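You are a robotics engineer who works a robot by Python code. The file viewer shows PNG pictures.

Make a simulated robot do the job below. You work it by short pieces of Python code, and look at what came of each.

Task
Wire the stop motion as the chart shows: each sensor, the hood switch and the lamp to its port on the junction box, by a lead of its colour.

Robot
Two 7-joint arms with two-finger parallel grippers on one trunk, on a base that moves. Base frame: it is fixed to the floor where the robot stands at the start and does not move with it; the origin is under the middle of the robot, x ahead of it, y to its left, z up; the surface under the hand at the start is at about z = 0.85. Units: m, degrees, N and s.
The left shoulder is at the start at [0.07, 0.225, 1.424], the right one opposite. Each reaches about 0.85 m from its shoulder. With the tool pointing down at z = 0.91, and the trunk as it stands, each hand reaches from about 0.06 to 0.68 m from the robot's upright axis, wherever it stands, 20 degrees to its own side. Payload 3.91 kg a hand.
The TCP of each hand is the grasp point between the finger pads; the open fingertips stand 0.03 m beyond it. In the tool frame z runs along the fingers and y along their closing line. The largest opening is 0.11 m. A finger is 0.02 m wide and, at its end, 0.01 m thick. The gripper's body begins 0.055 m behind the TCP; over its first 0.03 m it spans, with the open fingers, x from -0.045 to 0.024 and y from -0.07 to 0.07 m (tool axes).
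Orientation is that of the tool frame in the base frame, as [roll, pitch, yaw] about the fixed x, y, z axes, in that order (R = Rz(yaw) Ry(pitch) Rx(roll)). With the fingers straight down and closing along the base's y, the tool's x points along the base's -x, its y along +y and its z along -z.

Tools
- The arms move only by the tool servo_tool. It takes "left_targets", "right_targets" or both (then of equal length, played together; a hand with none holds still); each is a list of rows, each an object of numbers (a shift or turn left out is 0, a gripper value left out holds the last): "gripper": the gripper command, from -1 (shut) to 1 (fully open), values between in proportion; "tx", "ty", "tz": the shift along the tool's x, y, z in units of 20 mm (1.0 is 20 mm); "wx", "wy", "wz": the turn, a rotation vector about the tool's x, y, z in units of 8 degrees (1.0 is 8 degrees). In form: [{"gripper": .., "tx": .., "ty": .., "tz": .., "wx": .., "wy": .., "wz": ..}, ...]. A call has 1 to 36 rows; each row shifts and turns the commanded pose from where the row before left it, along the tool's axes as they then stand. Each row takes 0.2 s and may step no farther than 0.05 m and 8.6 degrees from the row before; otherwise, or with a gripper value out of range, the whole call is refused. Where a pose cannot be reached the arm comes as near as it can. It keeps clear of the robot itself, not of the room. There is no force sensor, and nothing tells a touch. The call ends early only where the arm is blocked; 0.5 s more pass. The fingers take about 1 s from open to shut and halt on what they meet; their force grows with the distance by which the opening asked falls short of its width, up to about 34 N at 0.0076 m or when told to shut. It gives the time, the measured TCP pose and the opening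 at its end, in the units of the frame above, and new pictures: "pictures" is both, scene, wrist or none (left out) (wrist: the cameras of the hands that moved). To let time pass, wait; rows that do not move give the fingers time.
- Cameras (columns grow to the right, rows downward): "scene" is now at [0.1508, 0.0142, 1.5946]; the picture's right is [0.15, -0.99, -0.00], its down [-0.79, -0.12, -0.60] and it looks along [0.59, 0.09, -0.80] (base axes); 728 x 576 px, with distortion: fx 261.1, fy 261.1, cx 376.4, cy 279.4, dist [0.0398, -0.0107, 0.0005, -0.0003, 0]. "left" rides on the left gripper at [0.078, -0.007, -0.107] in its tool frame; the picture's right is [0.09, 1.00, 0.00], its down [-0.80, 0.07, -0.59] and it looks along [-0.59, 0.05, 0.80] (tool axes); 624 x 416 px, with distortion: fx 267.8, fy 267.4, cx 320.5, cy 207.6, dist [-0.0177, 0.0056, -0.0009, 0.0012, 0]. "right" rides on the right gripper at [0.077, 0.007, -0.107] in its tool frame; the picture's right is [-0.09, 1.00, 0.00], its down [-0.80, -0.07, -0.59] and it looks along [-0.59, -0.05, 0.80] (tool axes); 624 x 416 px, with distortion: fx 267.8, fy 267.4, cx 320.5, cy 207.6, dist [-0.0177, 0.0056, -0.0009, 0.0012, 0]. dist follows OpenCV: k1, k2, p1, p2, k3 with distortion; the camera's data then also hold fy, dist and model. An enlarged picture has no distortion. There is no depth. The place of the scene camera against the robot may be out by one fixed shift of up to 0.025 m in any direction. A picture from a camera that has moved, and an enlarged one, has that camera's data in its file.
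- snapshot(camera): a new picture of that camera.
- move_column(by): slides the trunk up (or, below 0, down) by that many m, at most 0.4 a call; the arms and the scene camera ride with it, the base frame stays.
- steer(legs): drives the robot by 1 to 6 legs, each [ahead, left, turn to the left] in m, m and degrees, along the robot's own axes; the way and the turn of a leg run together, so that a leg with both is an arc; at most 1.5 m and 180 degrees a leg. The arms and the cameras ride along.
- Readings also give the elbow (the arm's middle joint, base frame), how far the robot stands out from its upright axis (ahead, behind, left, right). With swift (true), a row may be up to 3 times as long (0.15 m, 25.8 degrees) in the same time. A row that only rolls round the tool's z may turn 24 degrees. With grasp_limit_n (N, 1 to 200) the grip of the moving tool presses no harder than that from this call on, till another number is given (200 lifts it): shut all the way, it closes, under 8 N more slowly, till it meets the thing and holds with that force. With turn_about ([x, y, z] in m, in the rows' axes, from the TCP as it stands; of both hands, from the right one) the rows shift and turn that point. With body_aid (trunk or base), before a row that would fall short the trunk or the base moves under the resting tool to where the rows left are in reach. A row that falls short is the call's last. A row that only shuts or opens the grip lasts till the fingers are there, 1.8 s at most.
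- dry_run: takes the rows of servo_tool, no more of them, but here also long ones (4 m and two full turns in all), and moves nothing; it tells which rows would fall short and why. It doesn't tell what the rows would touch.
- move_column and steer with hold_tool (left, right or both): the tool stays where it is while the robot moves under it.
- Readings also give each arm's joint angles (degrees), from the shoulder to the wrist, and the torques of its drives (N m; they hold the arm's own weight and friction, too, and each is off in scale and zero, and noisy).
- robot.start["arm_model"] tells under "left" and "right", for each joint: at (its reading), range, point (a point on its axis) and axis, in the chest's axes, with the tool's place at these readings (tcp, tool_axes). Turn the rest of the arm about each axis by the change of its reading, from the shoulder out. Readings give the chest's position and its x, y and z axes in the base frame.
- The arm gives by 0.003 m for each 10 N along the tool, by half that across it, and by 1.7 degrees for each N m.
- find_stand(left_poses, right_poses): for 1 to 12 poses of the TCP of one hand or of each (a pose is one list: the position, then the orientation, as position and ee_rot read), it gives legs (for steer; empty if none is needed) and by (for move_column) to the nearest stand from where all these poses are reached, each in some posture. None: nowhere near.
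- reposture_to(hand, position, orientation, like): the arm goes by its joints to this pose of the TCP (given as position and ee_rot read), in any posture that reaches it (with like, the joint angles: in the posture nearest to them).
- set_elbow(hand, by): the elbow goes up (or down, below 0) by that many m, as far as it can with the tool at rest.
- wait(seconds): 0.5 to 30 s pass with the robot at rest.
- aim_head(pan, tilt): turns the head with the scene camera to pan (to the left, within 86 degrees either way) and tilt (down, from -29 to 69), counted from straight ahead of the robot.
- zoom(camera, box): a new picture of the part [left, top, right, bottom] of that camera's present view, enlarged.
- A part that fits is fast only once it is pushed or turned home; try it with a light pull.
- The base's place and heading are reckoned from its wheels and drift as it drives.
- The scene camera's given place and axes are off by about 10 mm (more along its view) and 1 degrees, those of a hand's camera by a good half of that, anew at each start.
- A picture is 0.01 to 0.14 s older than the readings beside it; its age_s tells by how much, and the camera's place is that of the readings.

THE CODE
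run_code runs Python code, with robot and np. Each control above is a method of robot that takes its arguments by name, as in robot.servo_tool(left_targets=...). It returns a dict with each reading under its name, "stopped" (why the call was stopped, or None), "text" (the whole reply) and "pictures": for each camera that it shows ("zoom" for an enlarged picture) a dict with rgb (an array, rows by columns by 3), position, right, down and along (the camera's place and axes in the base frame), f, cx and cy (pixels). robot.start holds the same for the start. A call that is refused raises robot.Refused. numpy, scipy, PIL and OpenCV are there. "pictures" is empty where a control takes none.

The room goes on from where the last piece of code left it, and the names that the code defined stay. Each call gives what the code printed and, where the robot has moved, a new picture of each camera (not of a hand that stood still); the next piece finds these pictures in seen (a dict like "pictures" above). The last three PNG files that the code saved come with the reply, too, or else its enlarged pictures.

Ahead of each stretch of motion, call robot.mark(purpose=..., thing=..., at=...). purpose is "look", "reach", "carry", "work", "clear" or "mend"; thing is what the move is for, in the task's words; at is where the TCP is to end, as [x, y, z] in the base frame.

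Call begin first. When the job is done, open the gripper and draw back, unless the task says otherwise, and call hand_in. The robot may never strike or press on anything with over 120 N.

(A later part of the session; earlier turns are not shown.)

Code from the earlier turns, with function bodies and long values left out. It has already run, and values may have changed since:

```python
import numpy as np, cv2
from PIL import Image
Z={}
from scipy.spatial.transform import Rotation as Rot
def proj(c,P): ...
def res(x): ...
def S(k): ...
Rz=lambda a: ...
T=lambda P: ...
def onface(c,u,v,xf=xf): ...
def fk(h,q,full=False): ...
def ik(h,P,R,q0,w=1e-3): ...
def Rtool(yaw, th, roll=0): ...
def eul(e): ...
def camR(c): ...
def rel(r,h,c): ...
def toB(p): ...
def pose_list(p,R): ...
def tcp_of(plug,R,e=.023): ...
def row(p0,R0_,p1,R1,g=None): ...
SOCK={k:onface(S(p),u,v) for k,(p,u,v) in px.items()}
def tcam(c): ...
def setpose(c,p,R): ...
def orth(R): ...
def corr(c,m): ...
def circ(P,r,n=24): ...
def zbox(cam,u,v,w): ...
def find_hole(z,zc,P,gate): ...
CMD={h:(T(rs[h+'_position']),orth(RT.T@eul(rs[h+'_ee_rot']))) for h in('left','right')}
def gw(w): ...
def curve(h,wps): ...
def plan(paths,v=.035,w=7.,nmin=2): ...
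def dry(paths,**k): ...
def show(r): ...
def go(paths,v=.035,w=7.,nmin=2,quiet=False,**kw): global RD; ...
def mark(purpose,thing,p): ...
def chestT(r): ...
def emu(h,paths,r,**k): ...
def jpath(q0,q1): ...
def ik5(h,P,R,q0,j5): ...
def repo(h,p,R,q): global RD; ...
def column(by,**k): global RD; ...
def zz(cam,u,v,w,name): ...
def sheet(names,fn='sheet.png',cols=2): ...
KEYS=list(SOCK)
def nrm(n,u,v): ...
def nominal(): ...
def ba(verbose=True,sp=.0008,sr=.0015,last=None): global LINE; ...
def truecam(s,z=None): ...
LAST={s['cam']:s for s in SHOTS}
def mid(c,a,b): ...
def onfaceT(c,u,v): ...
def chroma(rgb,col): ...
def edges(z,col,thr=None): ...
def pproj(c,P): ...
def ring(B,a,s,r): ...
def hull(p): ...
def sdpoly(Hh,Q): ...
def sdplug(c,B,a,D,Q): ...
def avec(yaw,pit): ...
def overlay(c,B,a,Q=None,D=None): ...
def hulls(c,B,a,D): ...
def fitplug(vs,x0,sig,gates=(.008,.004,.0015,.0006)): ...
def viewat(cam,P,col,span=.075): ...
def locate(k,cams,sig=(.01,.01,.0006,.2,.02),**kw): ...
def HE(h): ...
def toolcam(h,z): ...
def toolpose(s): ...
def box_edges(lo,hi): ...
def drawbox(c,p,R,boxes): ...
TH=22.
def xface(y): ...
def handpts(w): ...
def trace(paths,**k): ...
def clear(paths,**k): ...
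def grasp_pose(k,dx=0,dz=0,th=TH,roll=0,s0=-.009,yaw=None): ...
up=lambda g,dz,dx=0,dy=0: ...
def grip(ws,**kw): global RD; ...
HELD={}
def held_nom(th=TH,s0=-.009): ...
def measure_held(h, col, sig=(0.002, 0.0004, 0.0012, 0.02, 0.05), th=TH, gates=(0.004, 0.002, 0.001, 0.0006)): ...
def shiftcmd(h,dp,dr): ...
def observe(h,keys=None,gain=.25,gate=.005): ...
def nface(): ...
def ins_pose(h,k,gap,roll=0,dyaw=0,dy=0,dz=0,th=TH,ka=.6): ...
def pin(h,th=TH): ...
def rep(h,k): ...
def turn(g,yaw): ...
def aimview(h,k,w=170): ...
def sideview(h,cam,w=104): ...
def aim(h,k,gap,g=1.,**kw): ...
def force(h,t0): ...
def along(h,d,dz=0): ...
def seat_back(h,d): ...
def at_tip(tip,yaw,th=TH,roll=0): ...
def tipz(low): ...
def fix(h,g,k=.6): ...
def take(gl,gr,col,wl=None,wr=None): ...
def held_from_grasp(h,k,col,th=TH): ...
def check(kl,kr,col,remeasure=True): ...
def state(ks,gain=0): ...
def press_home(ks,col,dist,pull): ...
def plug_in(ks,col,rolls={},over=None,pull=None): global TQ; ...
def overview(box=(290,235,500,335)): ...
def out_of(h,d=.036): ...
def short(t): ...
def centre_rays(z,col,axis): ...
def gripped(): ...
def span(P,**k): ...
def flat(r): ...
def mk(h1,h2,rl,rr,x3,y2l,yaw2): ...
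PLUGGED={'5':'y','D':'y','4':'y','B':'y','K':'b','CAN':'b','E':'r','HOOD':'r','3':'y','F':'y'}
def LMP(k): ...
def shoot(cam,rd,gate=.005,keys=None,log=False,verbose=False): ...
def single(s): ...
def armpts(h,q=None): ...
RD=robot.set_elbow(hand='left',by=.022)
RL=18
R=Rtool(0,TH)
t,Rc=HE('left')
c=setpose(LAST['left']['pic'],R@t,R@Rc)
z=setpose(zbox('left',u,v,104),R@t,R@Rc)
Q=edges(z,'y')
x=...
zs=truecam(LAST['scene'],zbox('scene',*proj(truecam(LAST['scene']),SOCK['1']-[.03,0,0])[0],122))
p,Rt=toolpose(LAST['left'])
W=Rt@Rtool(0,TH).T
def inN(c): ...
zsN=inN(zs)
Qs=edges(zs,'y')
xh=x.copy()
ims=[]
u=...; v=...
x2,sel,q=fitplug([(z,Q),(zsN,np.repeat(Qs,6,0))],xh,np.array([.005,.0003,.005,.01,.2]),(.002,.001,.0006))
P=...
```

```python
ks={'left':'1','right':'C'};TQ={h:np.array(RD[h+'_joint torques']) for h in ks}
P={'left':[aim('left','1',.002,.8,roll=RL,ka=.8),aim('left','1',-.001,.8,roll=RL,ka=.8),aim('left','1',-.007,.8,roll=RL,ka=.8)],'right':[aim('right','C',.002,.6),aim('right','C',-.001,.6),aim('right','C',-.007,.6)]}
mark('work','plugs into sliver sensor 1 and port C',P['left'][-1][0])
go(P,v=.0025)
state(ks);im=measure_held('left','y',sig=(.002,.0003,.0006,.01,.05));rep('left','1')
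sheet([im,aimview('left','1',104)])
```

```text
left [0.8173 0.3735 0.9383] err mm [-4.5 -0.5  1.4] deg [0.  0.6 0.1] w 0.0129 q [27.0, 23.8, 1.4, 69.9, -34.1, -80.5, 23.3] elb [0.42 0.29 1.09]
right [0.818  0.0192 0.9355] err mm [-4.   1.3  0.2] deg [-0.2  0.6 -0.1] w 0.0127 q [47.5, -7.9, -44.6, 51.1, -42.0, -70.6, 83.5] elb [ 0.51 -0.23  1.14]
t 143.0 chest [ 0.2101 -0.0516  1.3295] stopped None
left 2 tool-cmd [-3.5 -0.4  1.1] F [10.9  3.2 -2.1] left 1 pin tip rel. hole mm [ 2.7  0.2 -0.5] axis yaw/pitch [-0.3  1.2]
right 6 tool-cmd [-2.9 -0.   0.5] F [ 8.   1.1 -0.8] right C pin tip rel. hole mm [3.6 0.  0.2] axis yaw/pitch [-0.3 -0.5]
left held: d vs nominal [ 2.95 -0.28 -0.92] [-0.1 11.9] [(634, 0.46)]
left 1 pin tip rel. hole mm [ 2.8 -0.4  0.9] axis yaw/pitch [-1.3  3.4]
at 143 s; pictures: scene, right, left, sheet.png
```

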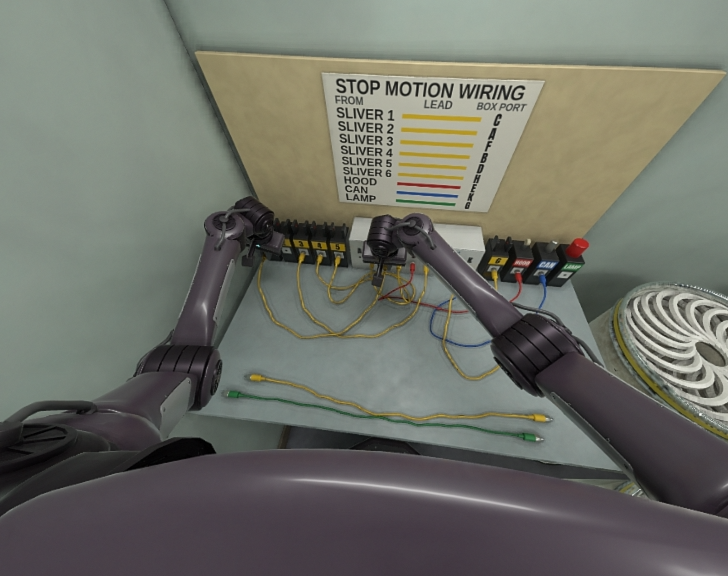

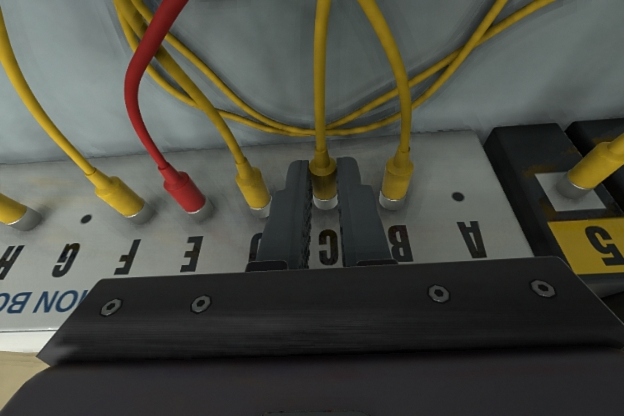

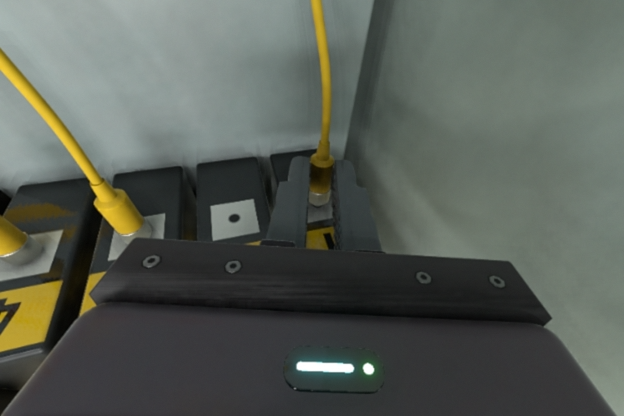

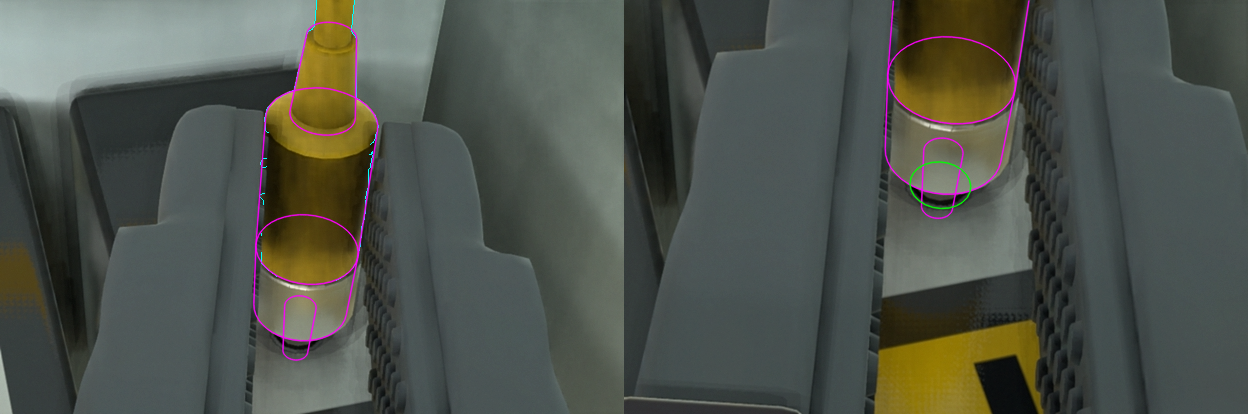

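```python
upv=Rot.from_euler('x',RL,degrees=True).apply([0,0,1.])
go({'left':[(CMD['left'][0]+nface()*.004+upv*.001,CMD['left'][1])],'right':[along('right',.004)]},v=.002,quiet=True)
state(ks);im=measure_held('left','y',sig=(.002,.0003,.0006,.01,.05));rep('left','1')
print(RD['left_gripper_width']);sheet([im,aimview('left','1',104)])
```

```text
left 2 tool-cmd [-5.5  0.1 -0.2] F [14.5  1.7 -1. ] left 1 pin tip rel. hole mm [ 4.5 -0.2  0.2] axis yaw/pitch [-1.2  2.9]
right 6 tool-cmd [-4.  -0.2  0.6] F [10.   0.7 -0.5] right C pin tip rel. hole mm [ 6.4 -0.1  0.2] axis yaw/pitch [-0.3 -0.6]
left held: d vs nominal [ 2.42 -0.29 -0.38] [-0.1 12.6] [(620, 0.39)]
left 1 pin tip rel. hole mm [ 4.  -0.4  1. ] axis yaw/pitch [-1.4  3.6]
0.0129
at 144 s; pictures: scene, sheet.png
```

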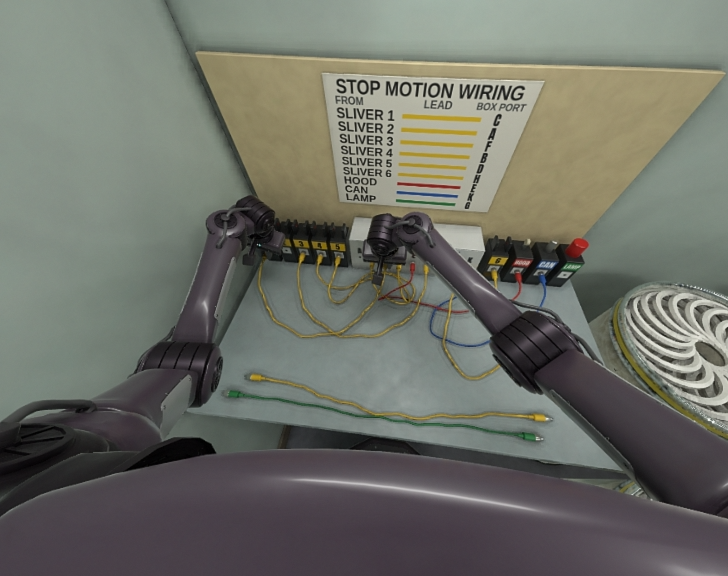

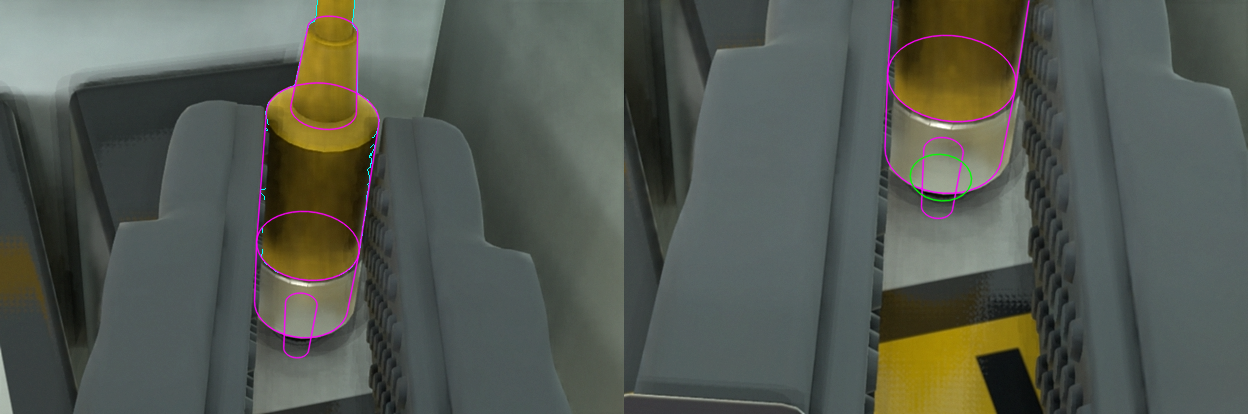

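```python
mark('mend','plug in sliver sensor 1, new grip',seat_back('left',0)[0])
go({h:[seat_back(h,.0)] for h in ks},v=.005,quiet=True)
grip({'left':.023})
observe('left',gain=.2)
x0=np.r_[SOCK['1']-nface()*.0155,LINE[3],0]
zl,Ql=viewat('left',x0[:3]-nface()*.008,'y',.05)
xp,sel,q=fitplug([(zl,Ql)],x0,np.array([.003,.0005,.0005,.03,.08]),(.003,.0015,.0006))
print('plug B rel socket',((xp[:3]-SOCK['1'])*1e3).round(1),np.degrees(xp[3:]).round(1),q,'tip',((xp[:3]+avec(*xp[3:])*.02-SOCK['1'])*1e3).round(1))
sheet([overlay(zl,xp[:3],avec(*xp[3:]),sel[0][1])],cols=1)
```

```text
left [0.8186 0.3746 0.9387] err mm [-1.6  1.   0.8] deg [-0.1 -0.1  0.3] w 0.0228 q [26.2, 23.9, 1.8, 71.2, -34.1, -80.3, 23.6] elb [0.42 0.29 1.09]
right [0.8225 0.0195 0.9359] err mm [0.6 1.6 0.6] deg [-0.1  0.3 -0.2] w 0.0127 q [47.4, -7.7, -44.8, 51.6, -41.8, -70.5, 83.5] elb [ 0.5  -0.22  1.14]
t 145.8 chest [ 0.2137 -0.0492  1.3295] stopped None
left sees ['2'] e [-0.4 -1.5  0.3] cost 3.0 tool-cmd [-0.7  0.   0.9] [-0.06 -0.1   0.1 ]
plug B rel socket [-16.9  -0.4   0.4] [-0.1  2. ] [(806, 0.23)] tip [ 3.  -0.4  1.1]
at 146 s; pictures: scene, left, sheet.png
```

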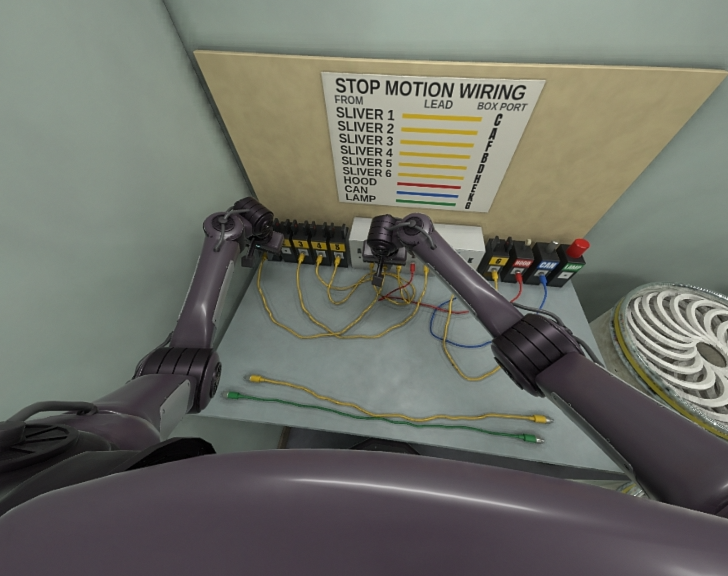

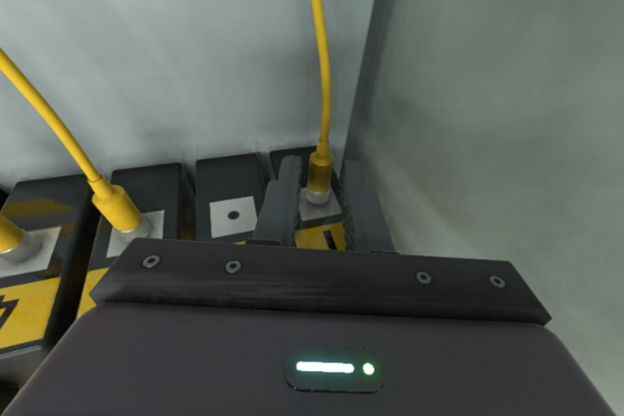

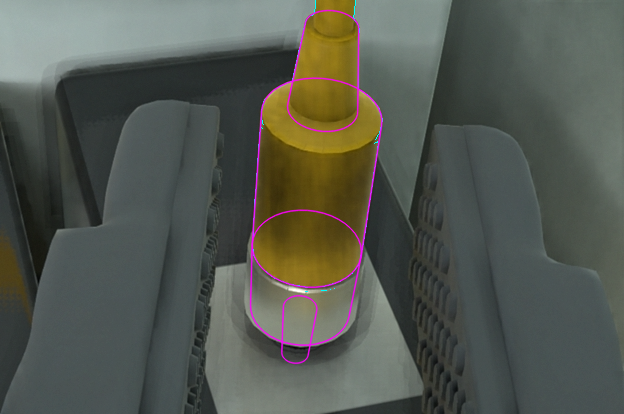

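```python
HELD['left']=np.r_[held_nom()[0]+[0,-.00015,.002],0,0]
go({'left':[aim('left','1',-.0042,.5,roll=RL,dz=-.0002)]},v=.005,w=3,quiet=True)
observe('left',gain=.2);d=rep('left','1')
if abs(d[1])<.002 and abs(d[2])<.002:
    grip({'left':0});observe('left',gain=0)
    p,R=toolpose(LAST['left']);W=R@Rtool(0,TH).T;HELD['left'][:3]=W.T@(SOCK['1']-nface()*.0158-p)
    im=measure_held('left','y',sig=(.0015,.0003,.0002,.01,.015));rep('left','1');sheet([im],cols=1,fn='h.png')
    observe('right',gain=0);rep('right','C')
```

```text
left sees ['2'] e [-0.9 -0.9  0.4] cost 3.9 tool-cmd [ 0.4 -0.6  0.9] [0.14 0.2  0.  ]
left 1 pin tip rel. hole mm [ 4.7 -0.6  0.2] axis yaw/pitch [-0.  -0.2]
left [0.8177 0.3763 0.9324] err mm [-1.2  1.2  0.2] deg [0.  0.1 0.1] w 0.0133 q [20.5, 26.7, 0.6, 76.4, -31.9, -71.5, 24.5] elb [0.39 0.31 1.09]
right [0.8225 0.0195 0.9359] err mm [0.6 1.6 0.6] deg [ 0.   0.3 -0.1] w 0.0127 q [47.4, -7.7, -44.8, 51.6, -41.7, -70.5, 83.5] elb [ 0.5  -0.22  1.14]
t 148.0 chest [ 0.2134 -0.0491  1.3295] stopped None
left sees ['2'] e [-0.9 -0.5 -0.2] cost 2.6 tool-cmd [-0.1 -0.3  0.4] [-0.02  0.12  0.07]
left held: d vs nominal [-1.42 -0.17  2.04] [0.5 2.3] [(669, 0.43)]
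left 1 pin tip rel. hole mm [ 2.9 -0.5  0.7] axis yaw/pitch [-0.2  2.2]
right sees ['A', 'G', 'B*', 'D*', 'E*', 'F*'] e [-0.2  0.4 -0.8] cost 5.5 tool-cmd [ 0.4 -0.2  0.3] [-0.11  0.28 -0.21]
right C pin tip rel. hole mm [ 7.  -0.1  0.2] axis yaw/pitch [-0.4 -0.2]
at 148 s; pictures: scene, left, h.png
```

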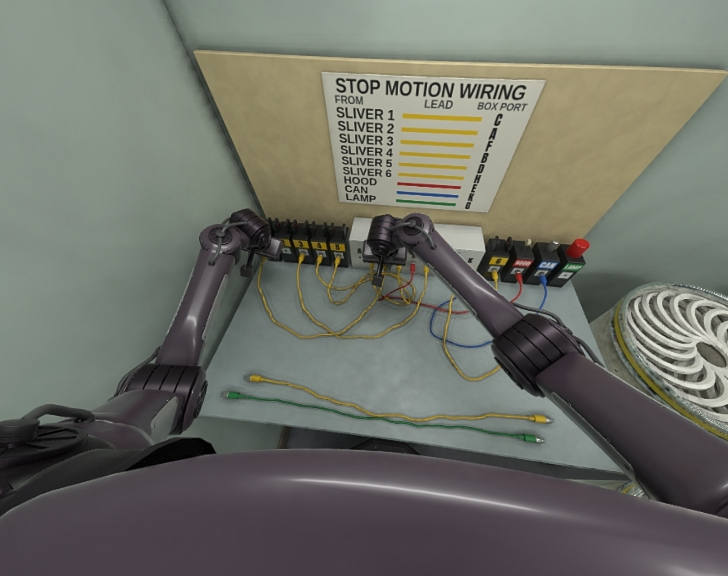

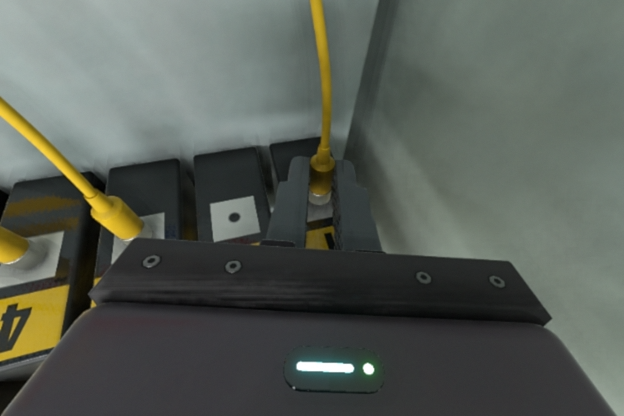

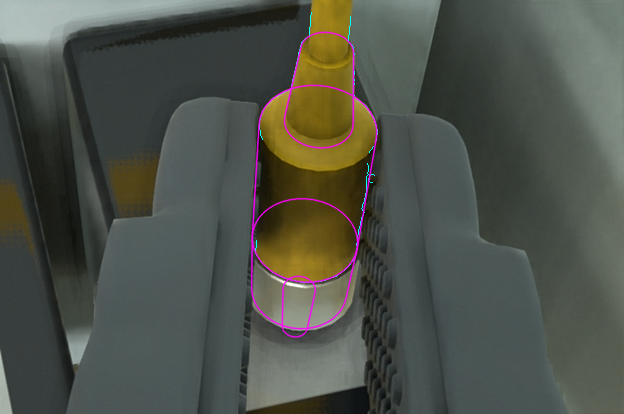

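```python
TQ={h:np.array(RD[h+'_joint torques']) for h in ks}
mark('work','plugs into sliver sensor 1 and port C',along('left',.0055)[0])
go({'left':[aim('left','1',-.019,.5,roll=RL,ka=.5,dz=.0002,dy=-.0002)],'right':[along('right',.012,-.0005)]},v=.004,quiet=True)
state(ks);ims=[measure_held(h,'y',sig=(.002,.0004,.0001,.005,.01)) for h in ks];d1={h:rep(h,ks[h]) for h in ks};sheet(ims)
if min(v[0]+1.33*v[2] for v in d1.values())>.0084:
    mark('work','light pull on the plugs in sensor 1 and port C',seat_back('left',.0035)[0])
    go({h:[seat_back(h,.0035)] for h in ks},v=.007,quiet=True);state(ks)
    sheet(ims)
```

```text
left 1 tool-cmd [-11.9  -0.7   2.1] F [25.6  3.5 -4.4] left 1 pin tip rel. hole mm [ 6.5 -0.2  1.3] axis yaw/pitch [ 0.4 -0.2]
right 6 tool-cmd [-9.4 -0.3  1.2] F [16.9  1.7  0. ] right C pin tip rel. hole mm [ 8.8 -0.1  0.2] axis yaw/pitch [-0.2 -0.8]
left held: d vs nominal [-1.41 -0.23  2.05] [0.2 2.7] [(672, 0.37)]
right held: d vs nominal [ 1.27 -0.21  0.67] [-0.3  1.2] [(765, 0.65)]
left 1 pin tip rel. hole mm [ 6.5 -0.4  1.4] axis yaw/pitch [0.  0.1]
right C pin tip rel. hole mm [ 9.  -0.2  0.6] axis yaw/pitch [-0.2  0. ]
at 149 s; pictures: scene, left, sheet.png
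```

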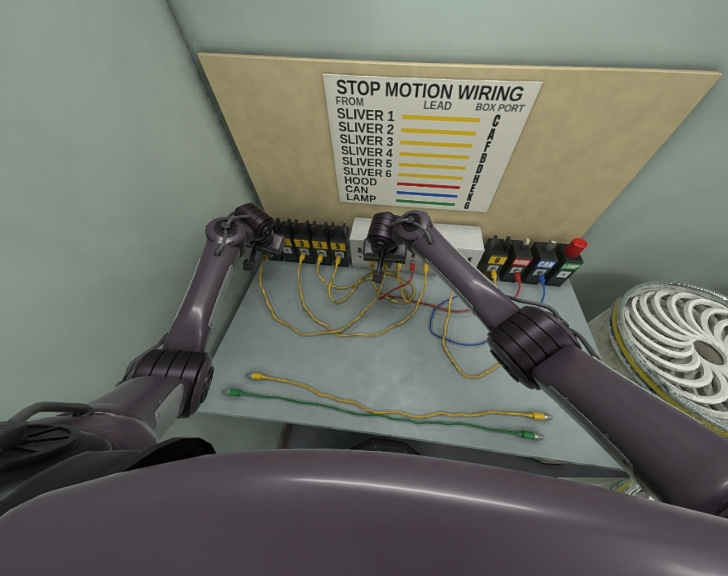

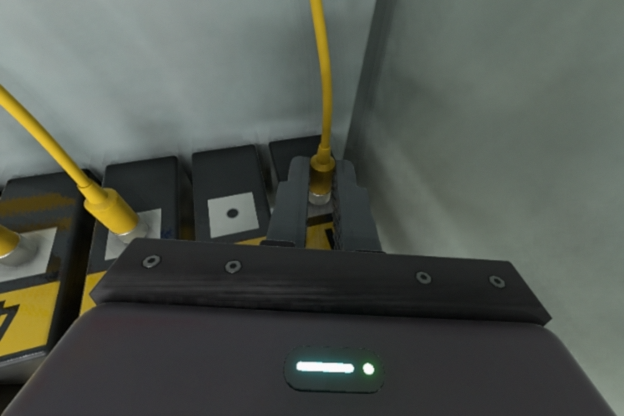

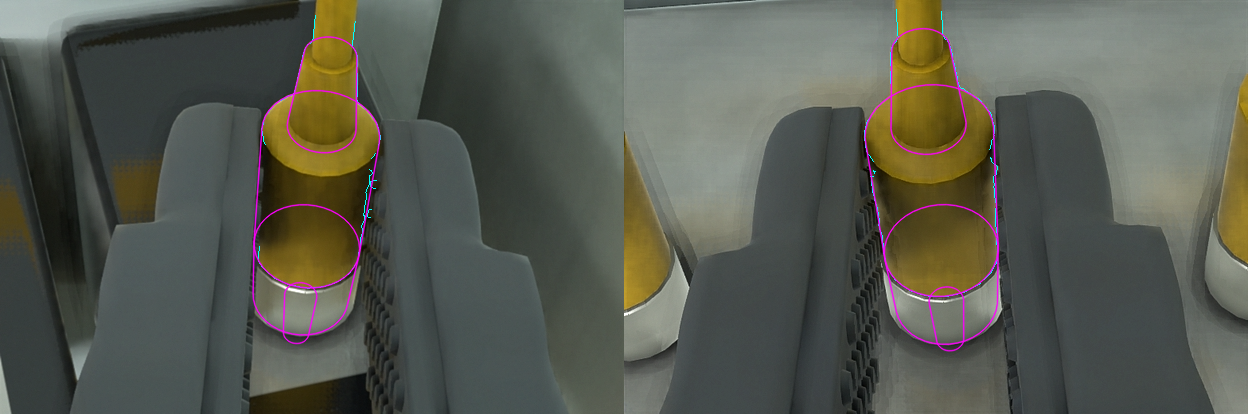

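```python
def depth_scene(keys,cols,cam='scene'):
    observe(cam,gain=0);print(list(LAST[cam]['obs']));ims=[];out={}
    for k in keys:
        B=LMP(k+'*');zq,Qq=viewat(cam,B-nface()*.012,cols[k],.05)
        x,sel,q=fitplug([(zq,Qq)],np.r_[B,LINE[3],0],np.array([.003,.0003,.00005,.005,.005]),(.003,.0015,.0008))
        out[k]=(x[:3]-B)@nface();print(k,'axial mm %.2f'%(out[k]*1e3),'lat %.2f'%((x[1]-B[1])*1e3),q)
        im=overlay(zq,x[:3],avec(*x[3:]));u,v=pproj(zq,(B-nface()*.012)[None])[0].astype(int);r_=int(zq['f']*.032/np.linalg.norm(B-zq['position']))
        im=cv2.copyMakeBorder(im,r_,r_,r_,r_,0);ims.append(cv2.resize(im[v:v+2*r_,u:u+2*r_],(300,300),interpolation=cv2.INTER_CUBIC))
    sheet(ims,cols=6);return out
COLS=dict(PLUGGED);COLS.update({'1':'y','C':'y','2':'y','A':'y','G':'g','LAMP':'g'})
depth_scene(['1','3','4','5','6','HOOD','CAN'],COLS)
```

```text
['2', 'A', 'LAMP', 'D*', 'E*', 'B*', 'F*', '5*']
1 axial mm -0.03 lat -0.16 [(127, 0.17)]
3 axial mm 0.11 lat -0.16 [(206, 0.17)]
4 axial mm -0.17 lat -0.26 [(198, 0.11)]
5 axial mm 0.06 lat -0.11 [(200, 0.13)]
6 axial mm -0.84 lat 0.43 [(179, 0.26)]
HOOD axial mm 0.03 lat 0.05 [(217, 0.11)]
CAN axial mm -0.32 lat 0.18 [(230, 0.16)]
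at 149 s; pictures: sheet.png
```

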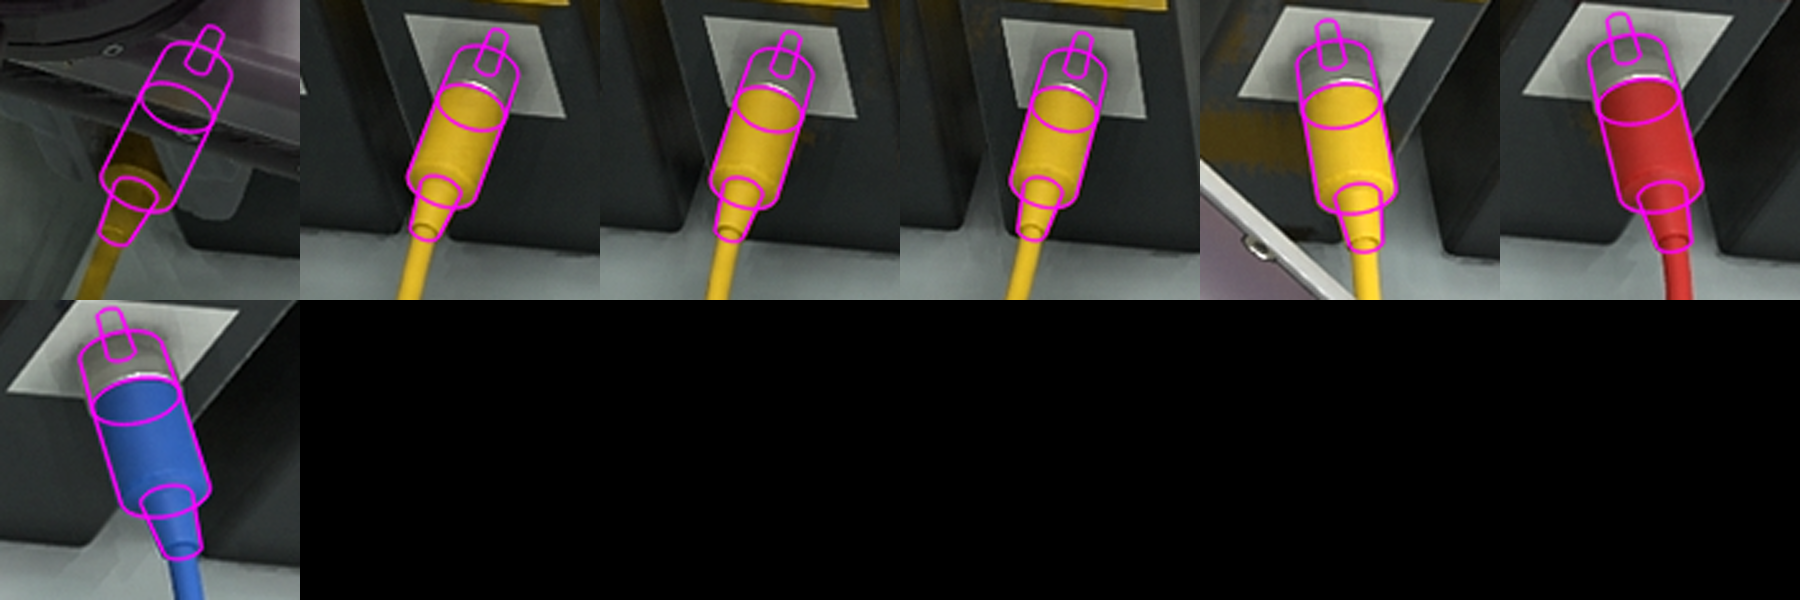

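```python
go({'left':[along('left',.0025,.0005)],'right':[along('right',.0015)]},v=.004,quiet=True)
state(ks);ims=[measure_held(h,'y',sig=(.002,.0004,.0001,.005,.01)) for h in ks];d1={h:rep(h,ks[h]) for h in ks}
zz('left',320,215,104,'t');zz('left',130,215,130,'t2');sheet(['t','t2'])
```

```text
left 1 tool-cmd [-14.2  -0.8   1.8] F [29.2  3.4 -4.5] left 1 pin tip rel. hole mm [ 6.6 -0.3  1.4] axis yaw/pitch [ 0.1 -0.2]
right 6 tool-cmd [-11.   -0.3   1.3] F [19.7  3.  -0.9] right C pin tip rel. hole mm [ 9.  -0.2  0.6] axis yaw/pitch [-0.2 -0. ]
left held: d vs nominal [-1.35 -0.28  2.04] [0.  2.9] [(665, 0.36)]
right held: d vs nominal [ 1.27 -0.22  0.71] [-0.3  1.6] [(771, 0.53)]
left 1 pin tip rel. hole mm [ 6.7 -0.5  1.4] axis yaw/pitch [-0.1 -0.1]
right C pin tip rel. hole mm [ 9.  -0.2  0.8] axis yaw/pitch [-0.2  0.4]
at 150 s; pictures: scene, sheet.png
```

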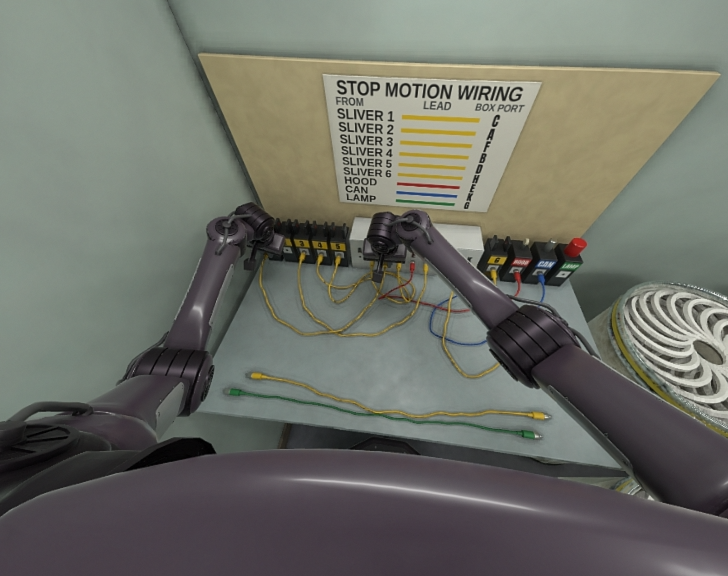

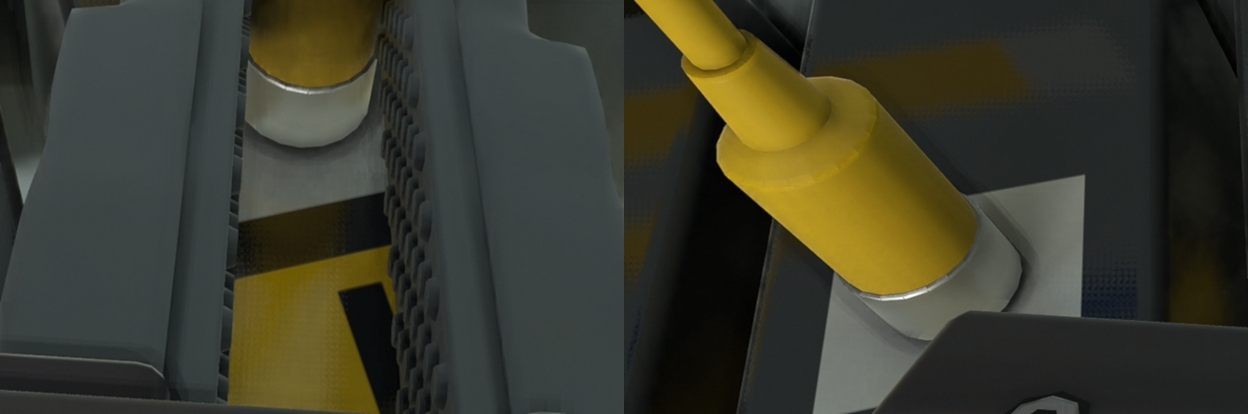

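```python
mark('work','light pull on the plugs in sensor 1 and port C',seat_back('left',.0035)[0])
go({h:[seat_back(h,.0035)] for h in ks},v=.007,quiet=True);state(ks)
observe('scene');ims=[locate(k,['scene'],sig=(.02,.02,.0002,.4,.01),gates=(.015,.008,.004,.0015,.0008)) for k in('8L','8R','9L','9R')]
sheet(ims);overview((200,330,570,460))
```

```text
left 1 tool-cmd [ 2.9 -0.5  0.8] F [ 0.8 -0.8 -1.2] left 1 pin tip rel. hole mm [ 6.7 -0.6  1.4] axis yaw/pitch [-0.4  1.5]
right 6 tool-cmd [ 3.1 -0.2  0.7] F [-1.8  0.  -2. ] right C pin tip rel. hole mm [ 9.  -0.2  0.8] axis yaw/pitch [-0.4  1.2]
8L [0.4902 0.304  0.8577] [88.8 -0. ] [(280, 0.18)]
8R [ 0.4853 -0.3685  0.8577] [-87.2  -0. ] [(306, 0.12)]
9L [0.4492 0.3395 0.8577] [89.5 -0. ] [(293, 0.32)]
9R [ 0.4447 -0.3387  0.8577] [-90.3  -0. ] [(321, 0.28)]
at 151 s; pictures: scene, sheet.png, over.png
```

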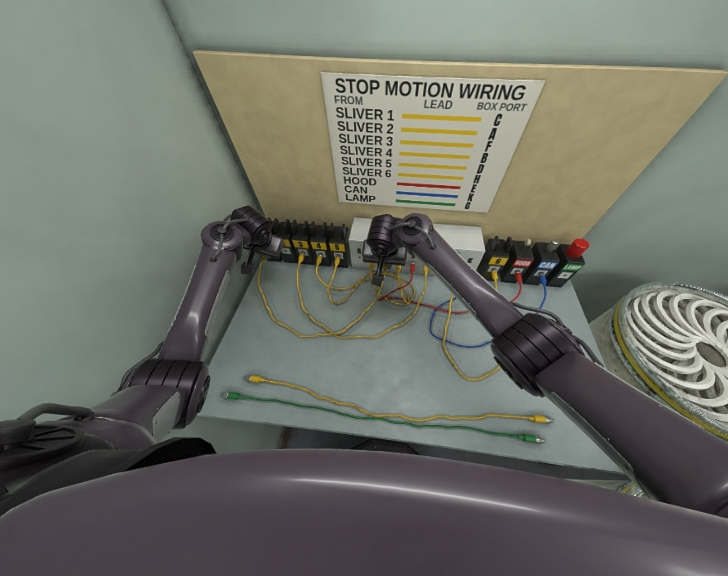

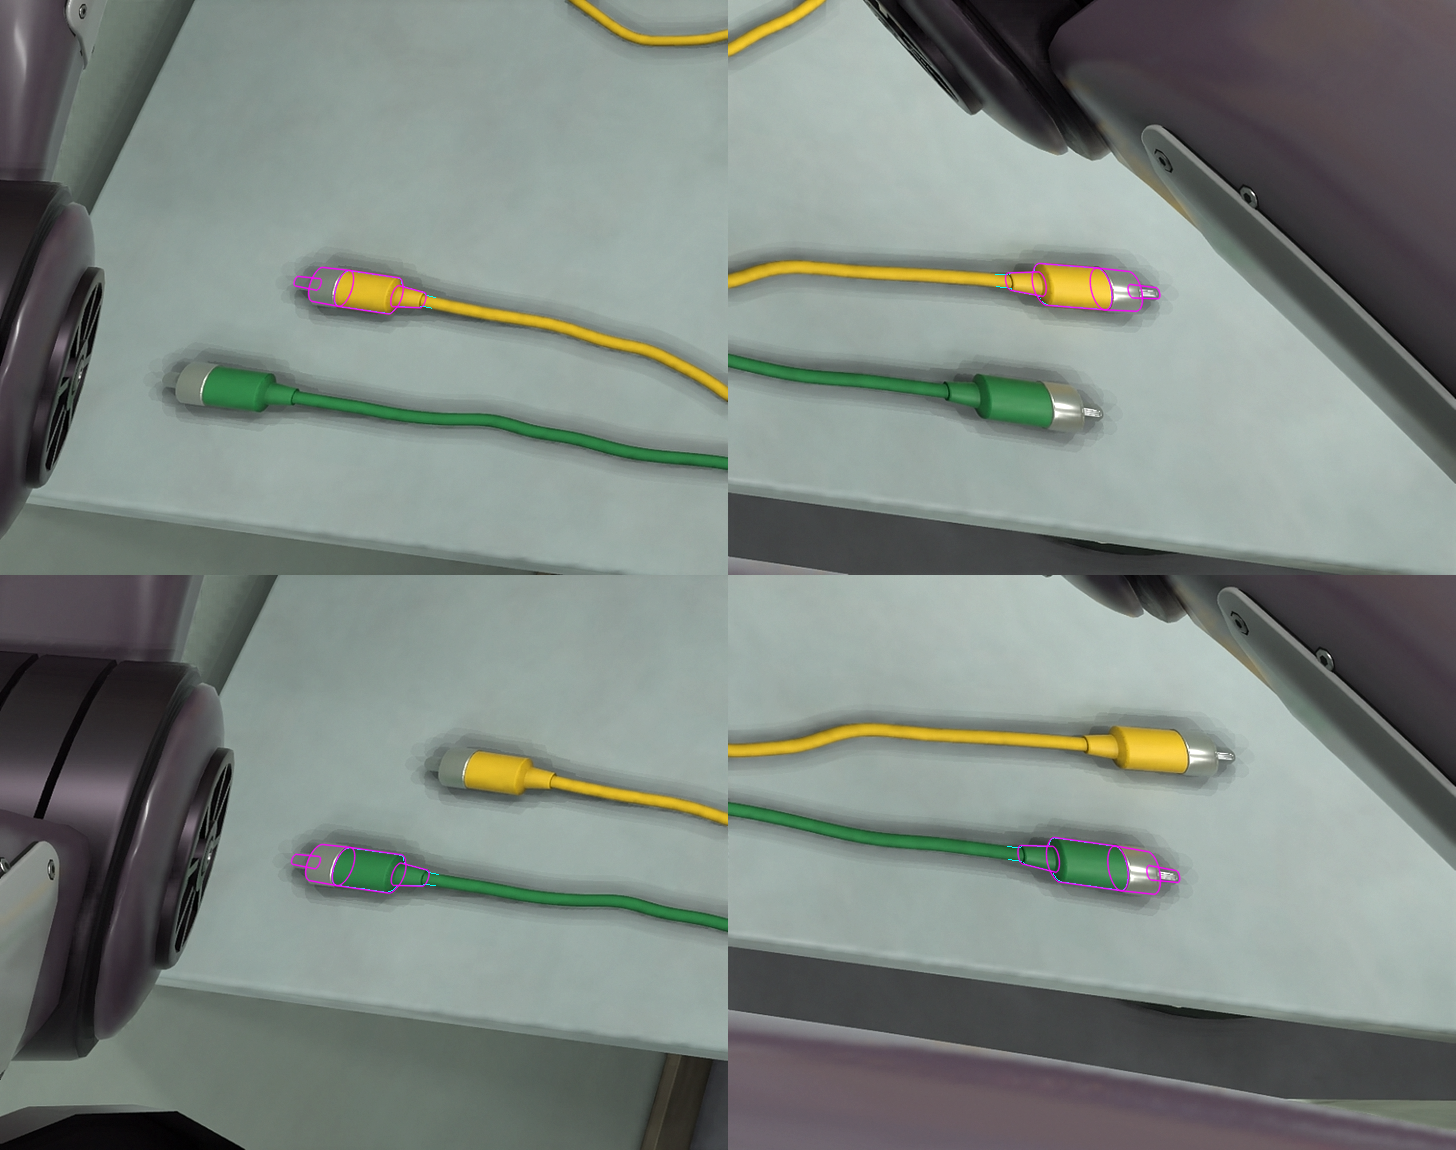

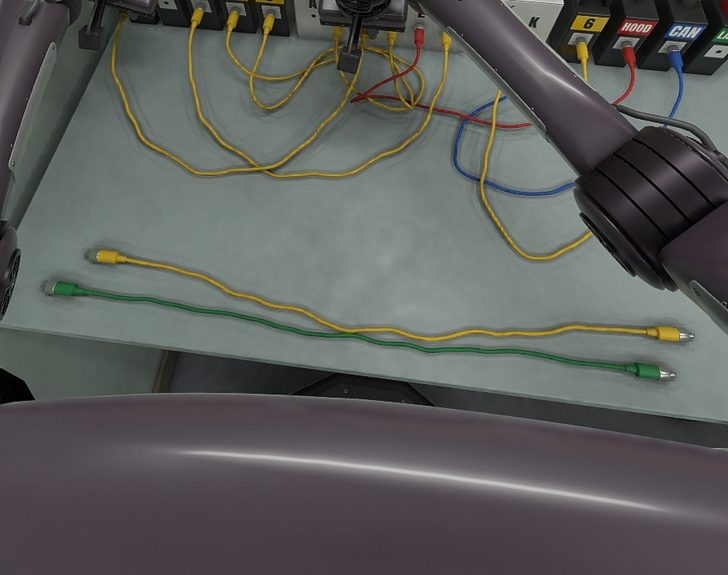

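```python
PLUGGED.update({'1':'y','C':'y'})
mark('clear','plugs in sensor 1 and port C',out_of('left')[0])
grip({'left':.024,'right':.022})
gl,gr=grasp_pose('8L'),grasp_pose('8R')
P={'left':[out_of('left',.04),at_tip([.66,.32,tipz(.075)],35,TH,8),(*turn(up(gl,.045,0.01,0),-12),gw(.028)),up(gl,.025)],
   'right':[out_of('right',.045),at_tip([.66,-.15,tipz(.095)],-35),(*turn(up(gr,.045,0.01,0.02),12),gw(.028)),up(gr,.025)]}
clear(P,v=.04)
mark('reach','last yellow lead plugs',gl[0])
go(P,v=.04)
observe('left');observe('right')
sheet([locate('8L',['left']),locate('8R',['right'])],'h.png')
dep=depth_scene([k for k in KEYS if k in PLUGGED],COLS)
```

```text
left [0.8182 0.3745 0.9334] err mm [-1.9 -0.7  0.3] deg [ 0.2  0.1 -0.2] w 0.024 q [21.4, 26.4, 0.7, 75.6, -32.3, -72.4, 24.0] elb [0.39 0.3  1.09]
right [0.8221 0.0197 0.9343] err mm [ 1.1  1.8 -0.5] deg [-0.1  0.1 -0.1] w 0.0218 q [47.2, -7.6, -45.0, 51.8, -41.2, -70.5, 83.2] elb [ 0.5  -0.23  1.14]
t 152.0 chest [ 0.2127 -0.0501  1.3298] stopped None
left clear mm panel/table/wall [20.4 26.  38.8] | right clear mm panel/table/wall [ 22.4  26.  373.7] | (16, 'every row is in reach')
left [0.4877 0.285  0.9084] err mm [-2.2  1.2  0.3] deg [ 0.2  0.1 -0. ] w 0.0282 q [-35.9, 24.7, 2.3, 129.3, -4.5, -96.0, 105.9] elb [0.13 0.3  1.1 ]
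right [ 0.4845 -0.3475  0.9072] err mm [ 0.1  0.8 -0.9] deg [ 0.2  0.2 -0. ] w 0.0282 q [-31.4, 16.3, 2.7, 129.1, -37.1, -100.8, 129.8] elb [ 0.14 -0.36  1.07]
t 156.4 chest [ 0.2082 -0.0515  1.3291] stopped None
left sees [] e [-0.4  0.2  0.3] cost 1.2 tool-cmd [-1.5  0.8 -0.2] [ 0.14 -0.06 -0.01]
right sees [] e [ 0.5 -0.  -0.8] cost 1.8 tool-cmd [-0.7  0.8  0.4] [ 0.19  0.19 -0.03]
8L [0.4901 0.3025 0.858 ] [89.1 -0.3] [(555, 0.19)]
8R [ 0.4843 -0.3686  0.8583] [-87.3   0. ] [(553, 0.13)]
['2', 'A', 'G', 'LAMP', 'D*', 'C*', 'E*', 'B*', 'F*', 'H*']
1 axial mm -0.69 lat -0.26 [(200, 0.19)]
3 axial mm -0.03 lat -0.22 [(209, 0.16)]
4 axial mm -0.25 lat -0.27 [(205, 0.11)]
5 axial mm -0.03 lat -0.11 [(203, 0.12)]
B axial mm -0.08 lat -0.20 [(194, 0.25)]
C axial mm 0.20 lat 0.09 [(196, 0.27)]
D axial mm -0.02 lat 0.06 [(192, 0.25)]
E axial mm -0.19 lat -0.10 [(188, 0.34)]
F axial mm -0.01 lat 0.10 [(188, 0.31)]
H axial mm 0.29 lat -0.02 [(198, 0.2)]
K axial mm 0.12 lat -0.10 [(200, 0.29)]
6 axial mm -0.71 lat 0.34 [(200, 0.18)]
HOOD axial mm 0.13 lat 0.04 [(220, 0.12)]
CAN axial mm -0.31 lat 0.18 [(230, 0.17)]
at 156 s; pictures: scene, right, left, h.png, sheet.png
```

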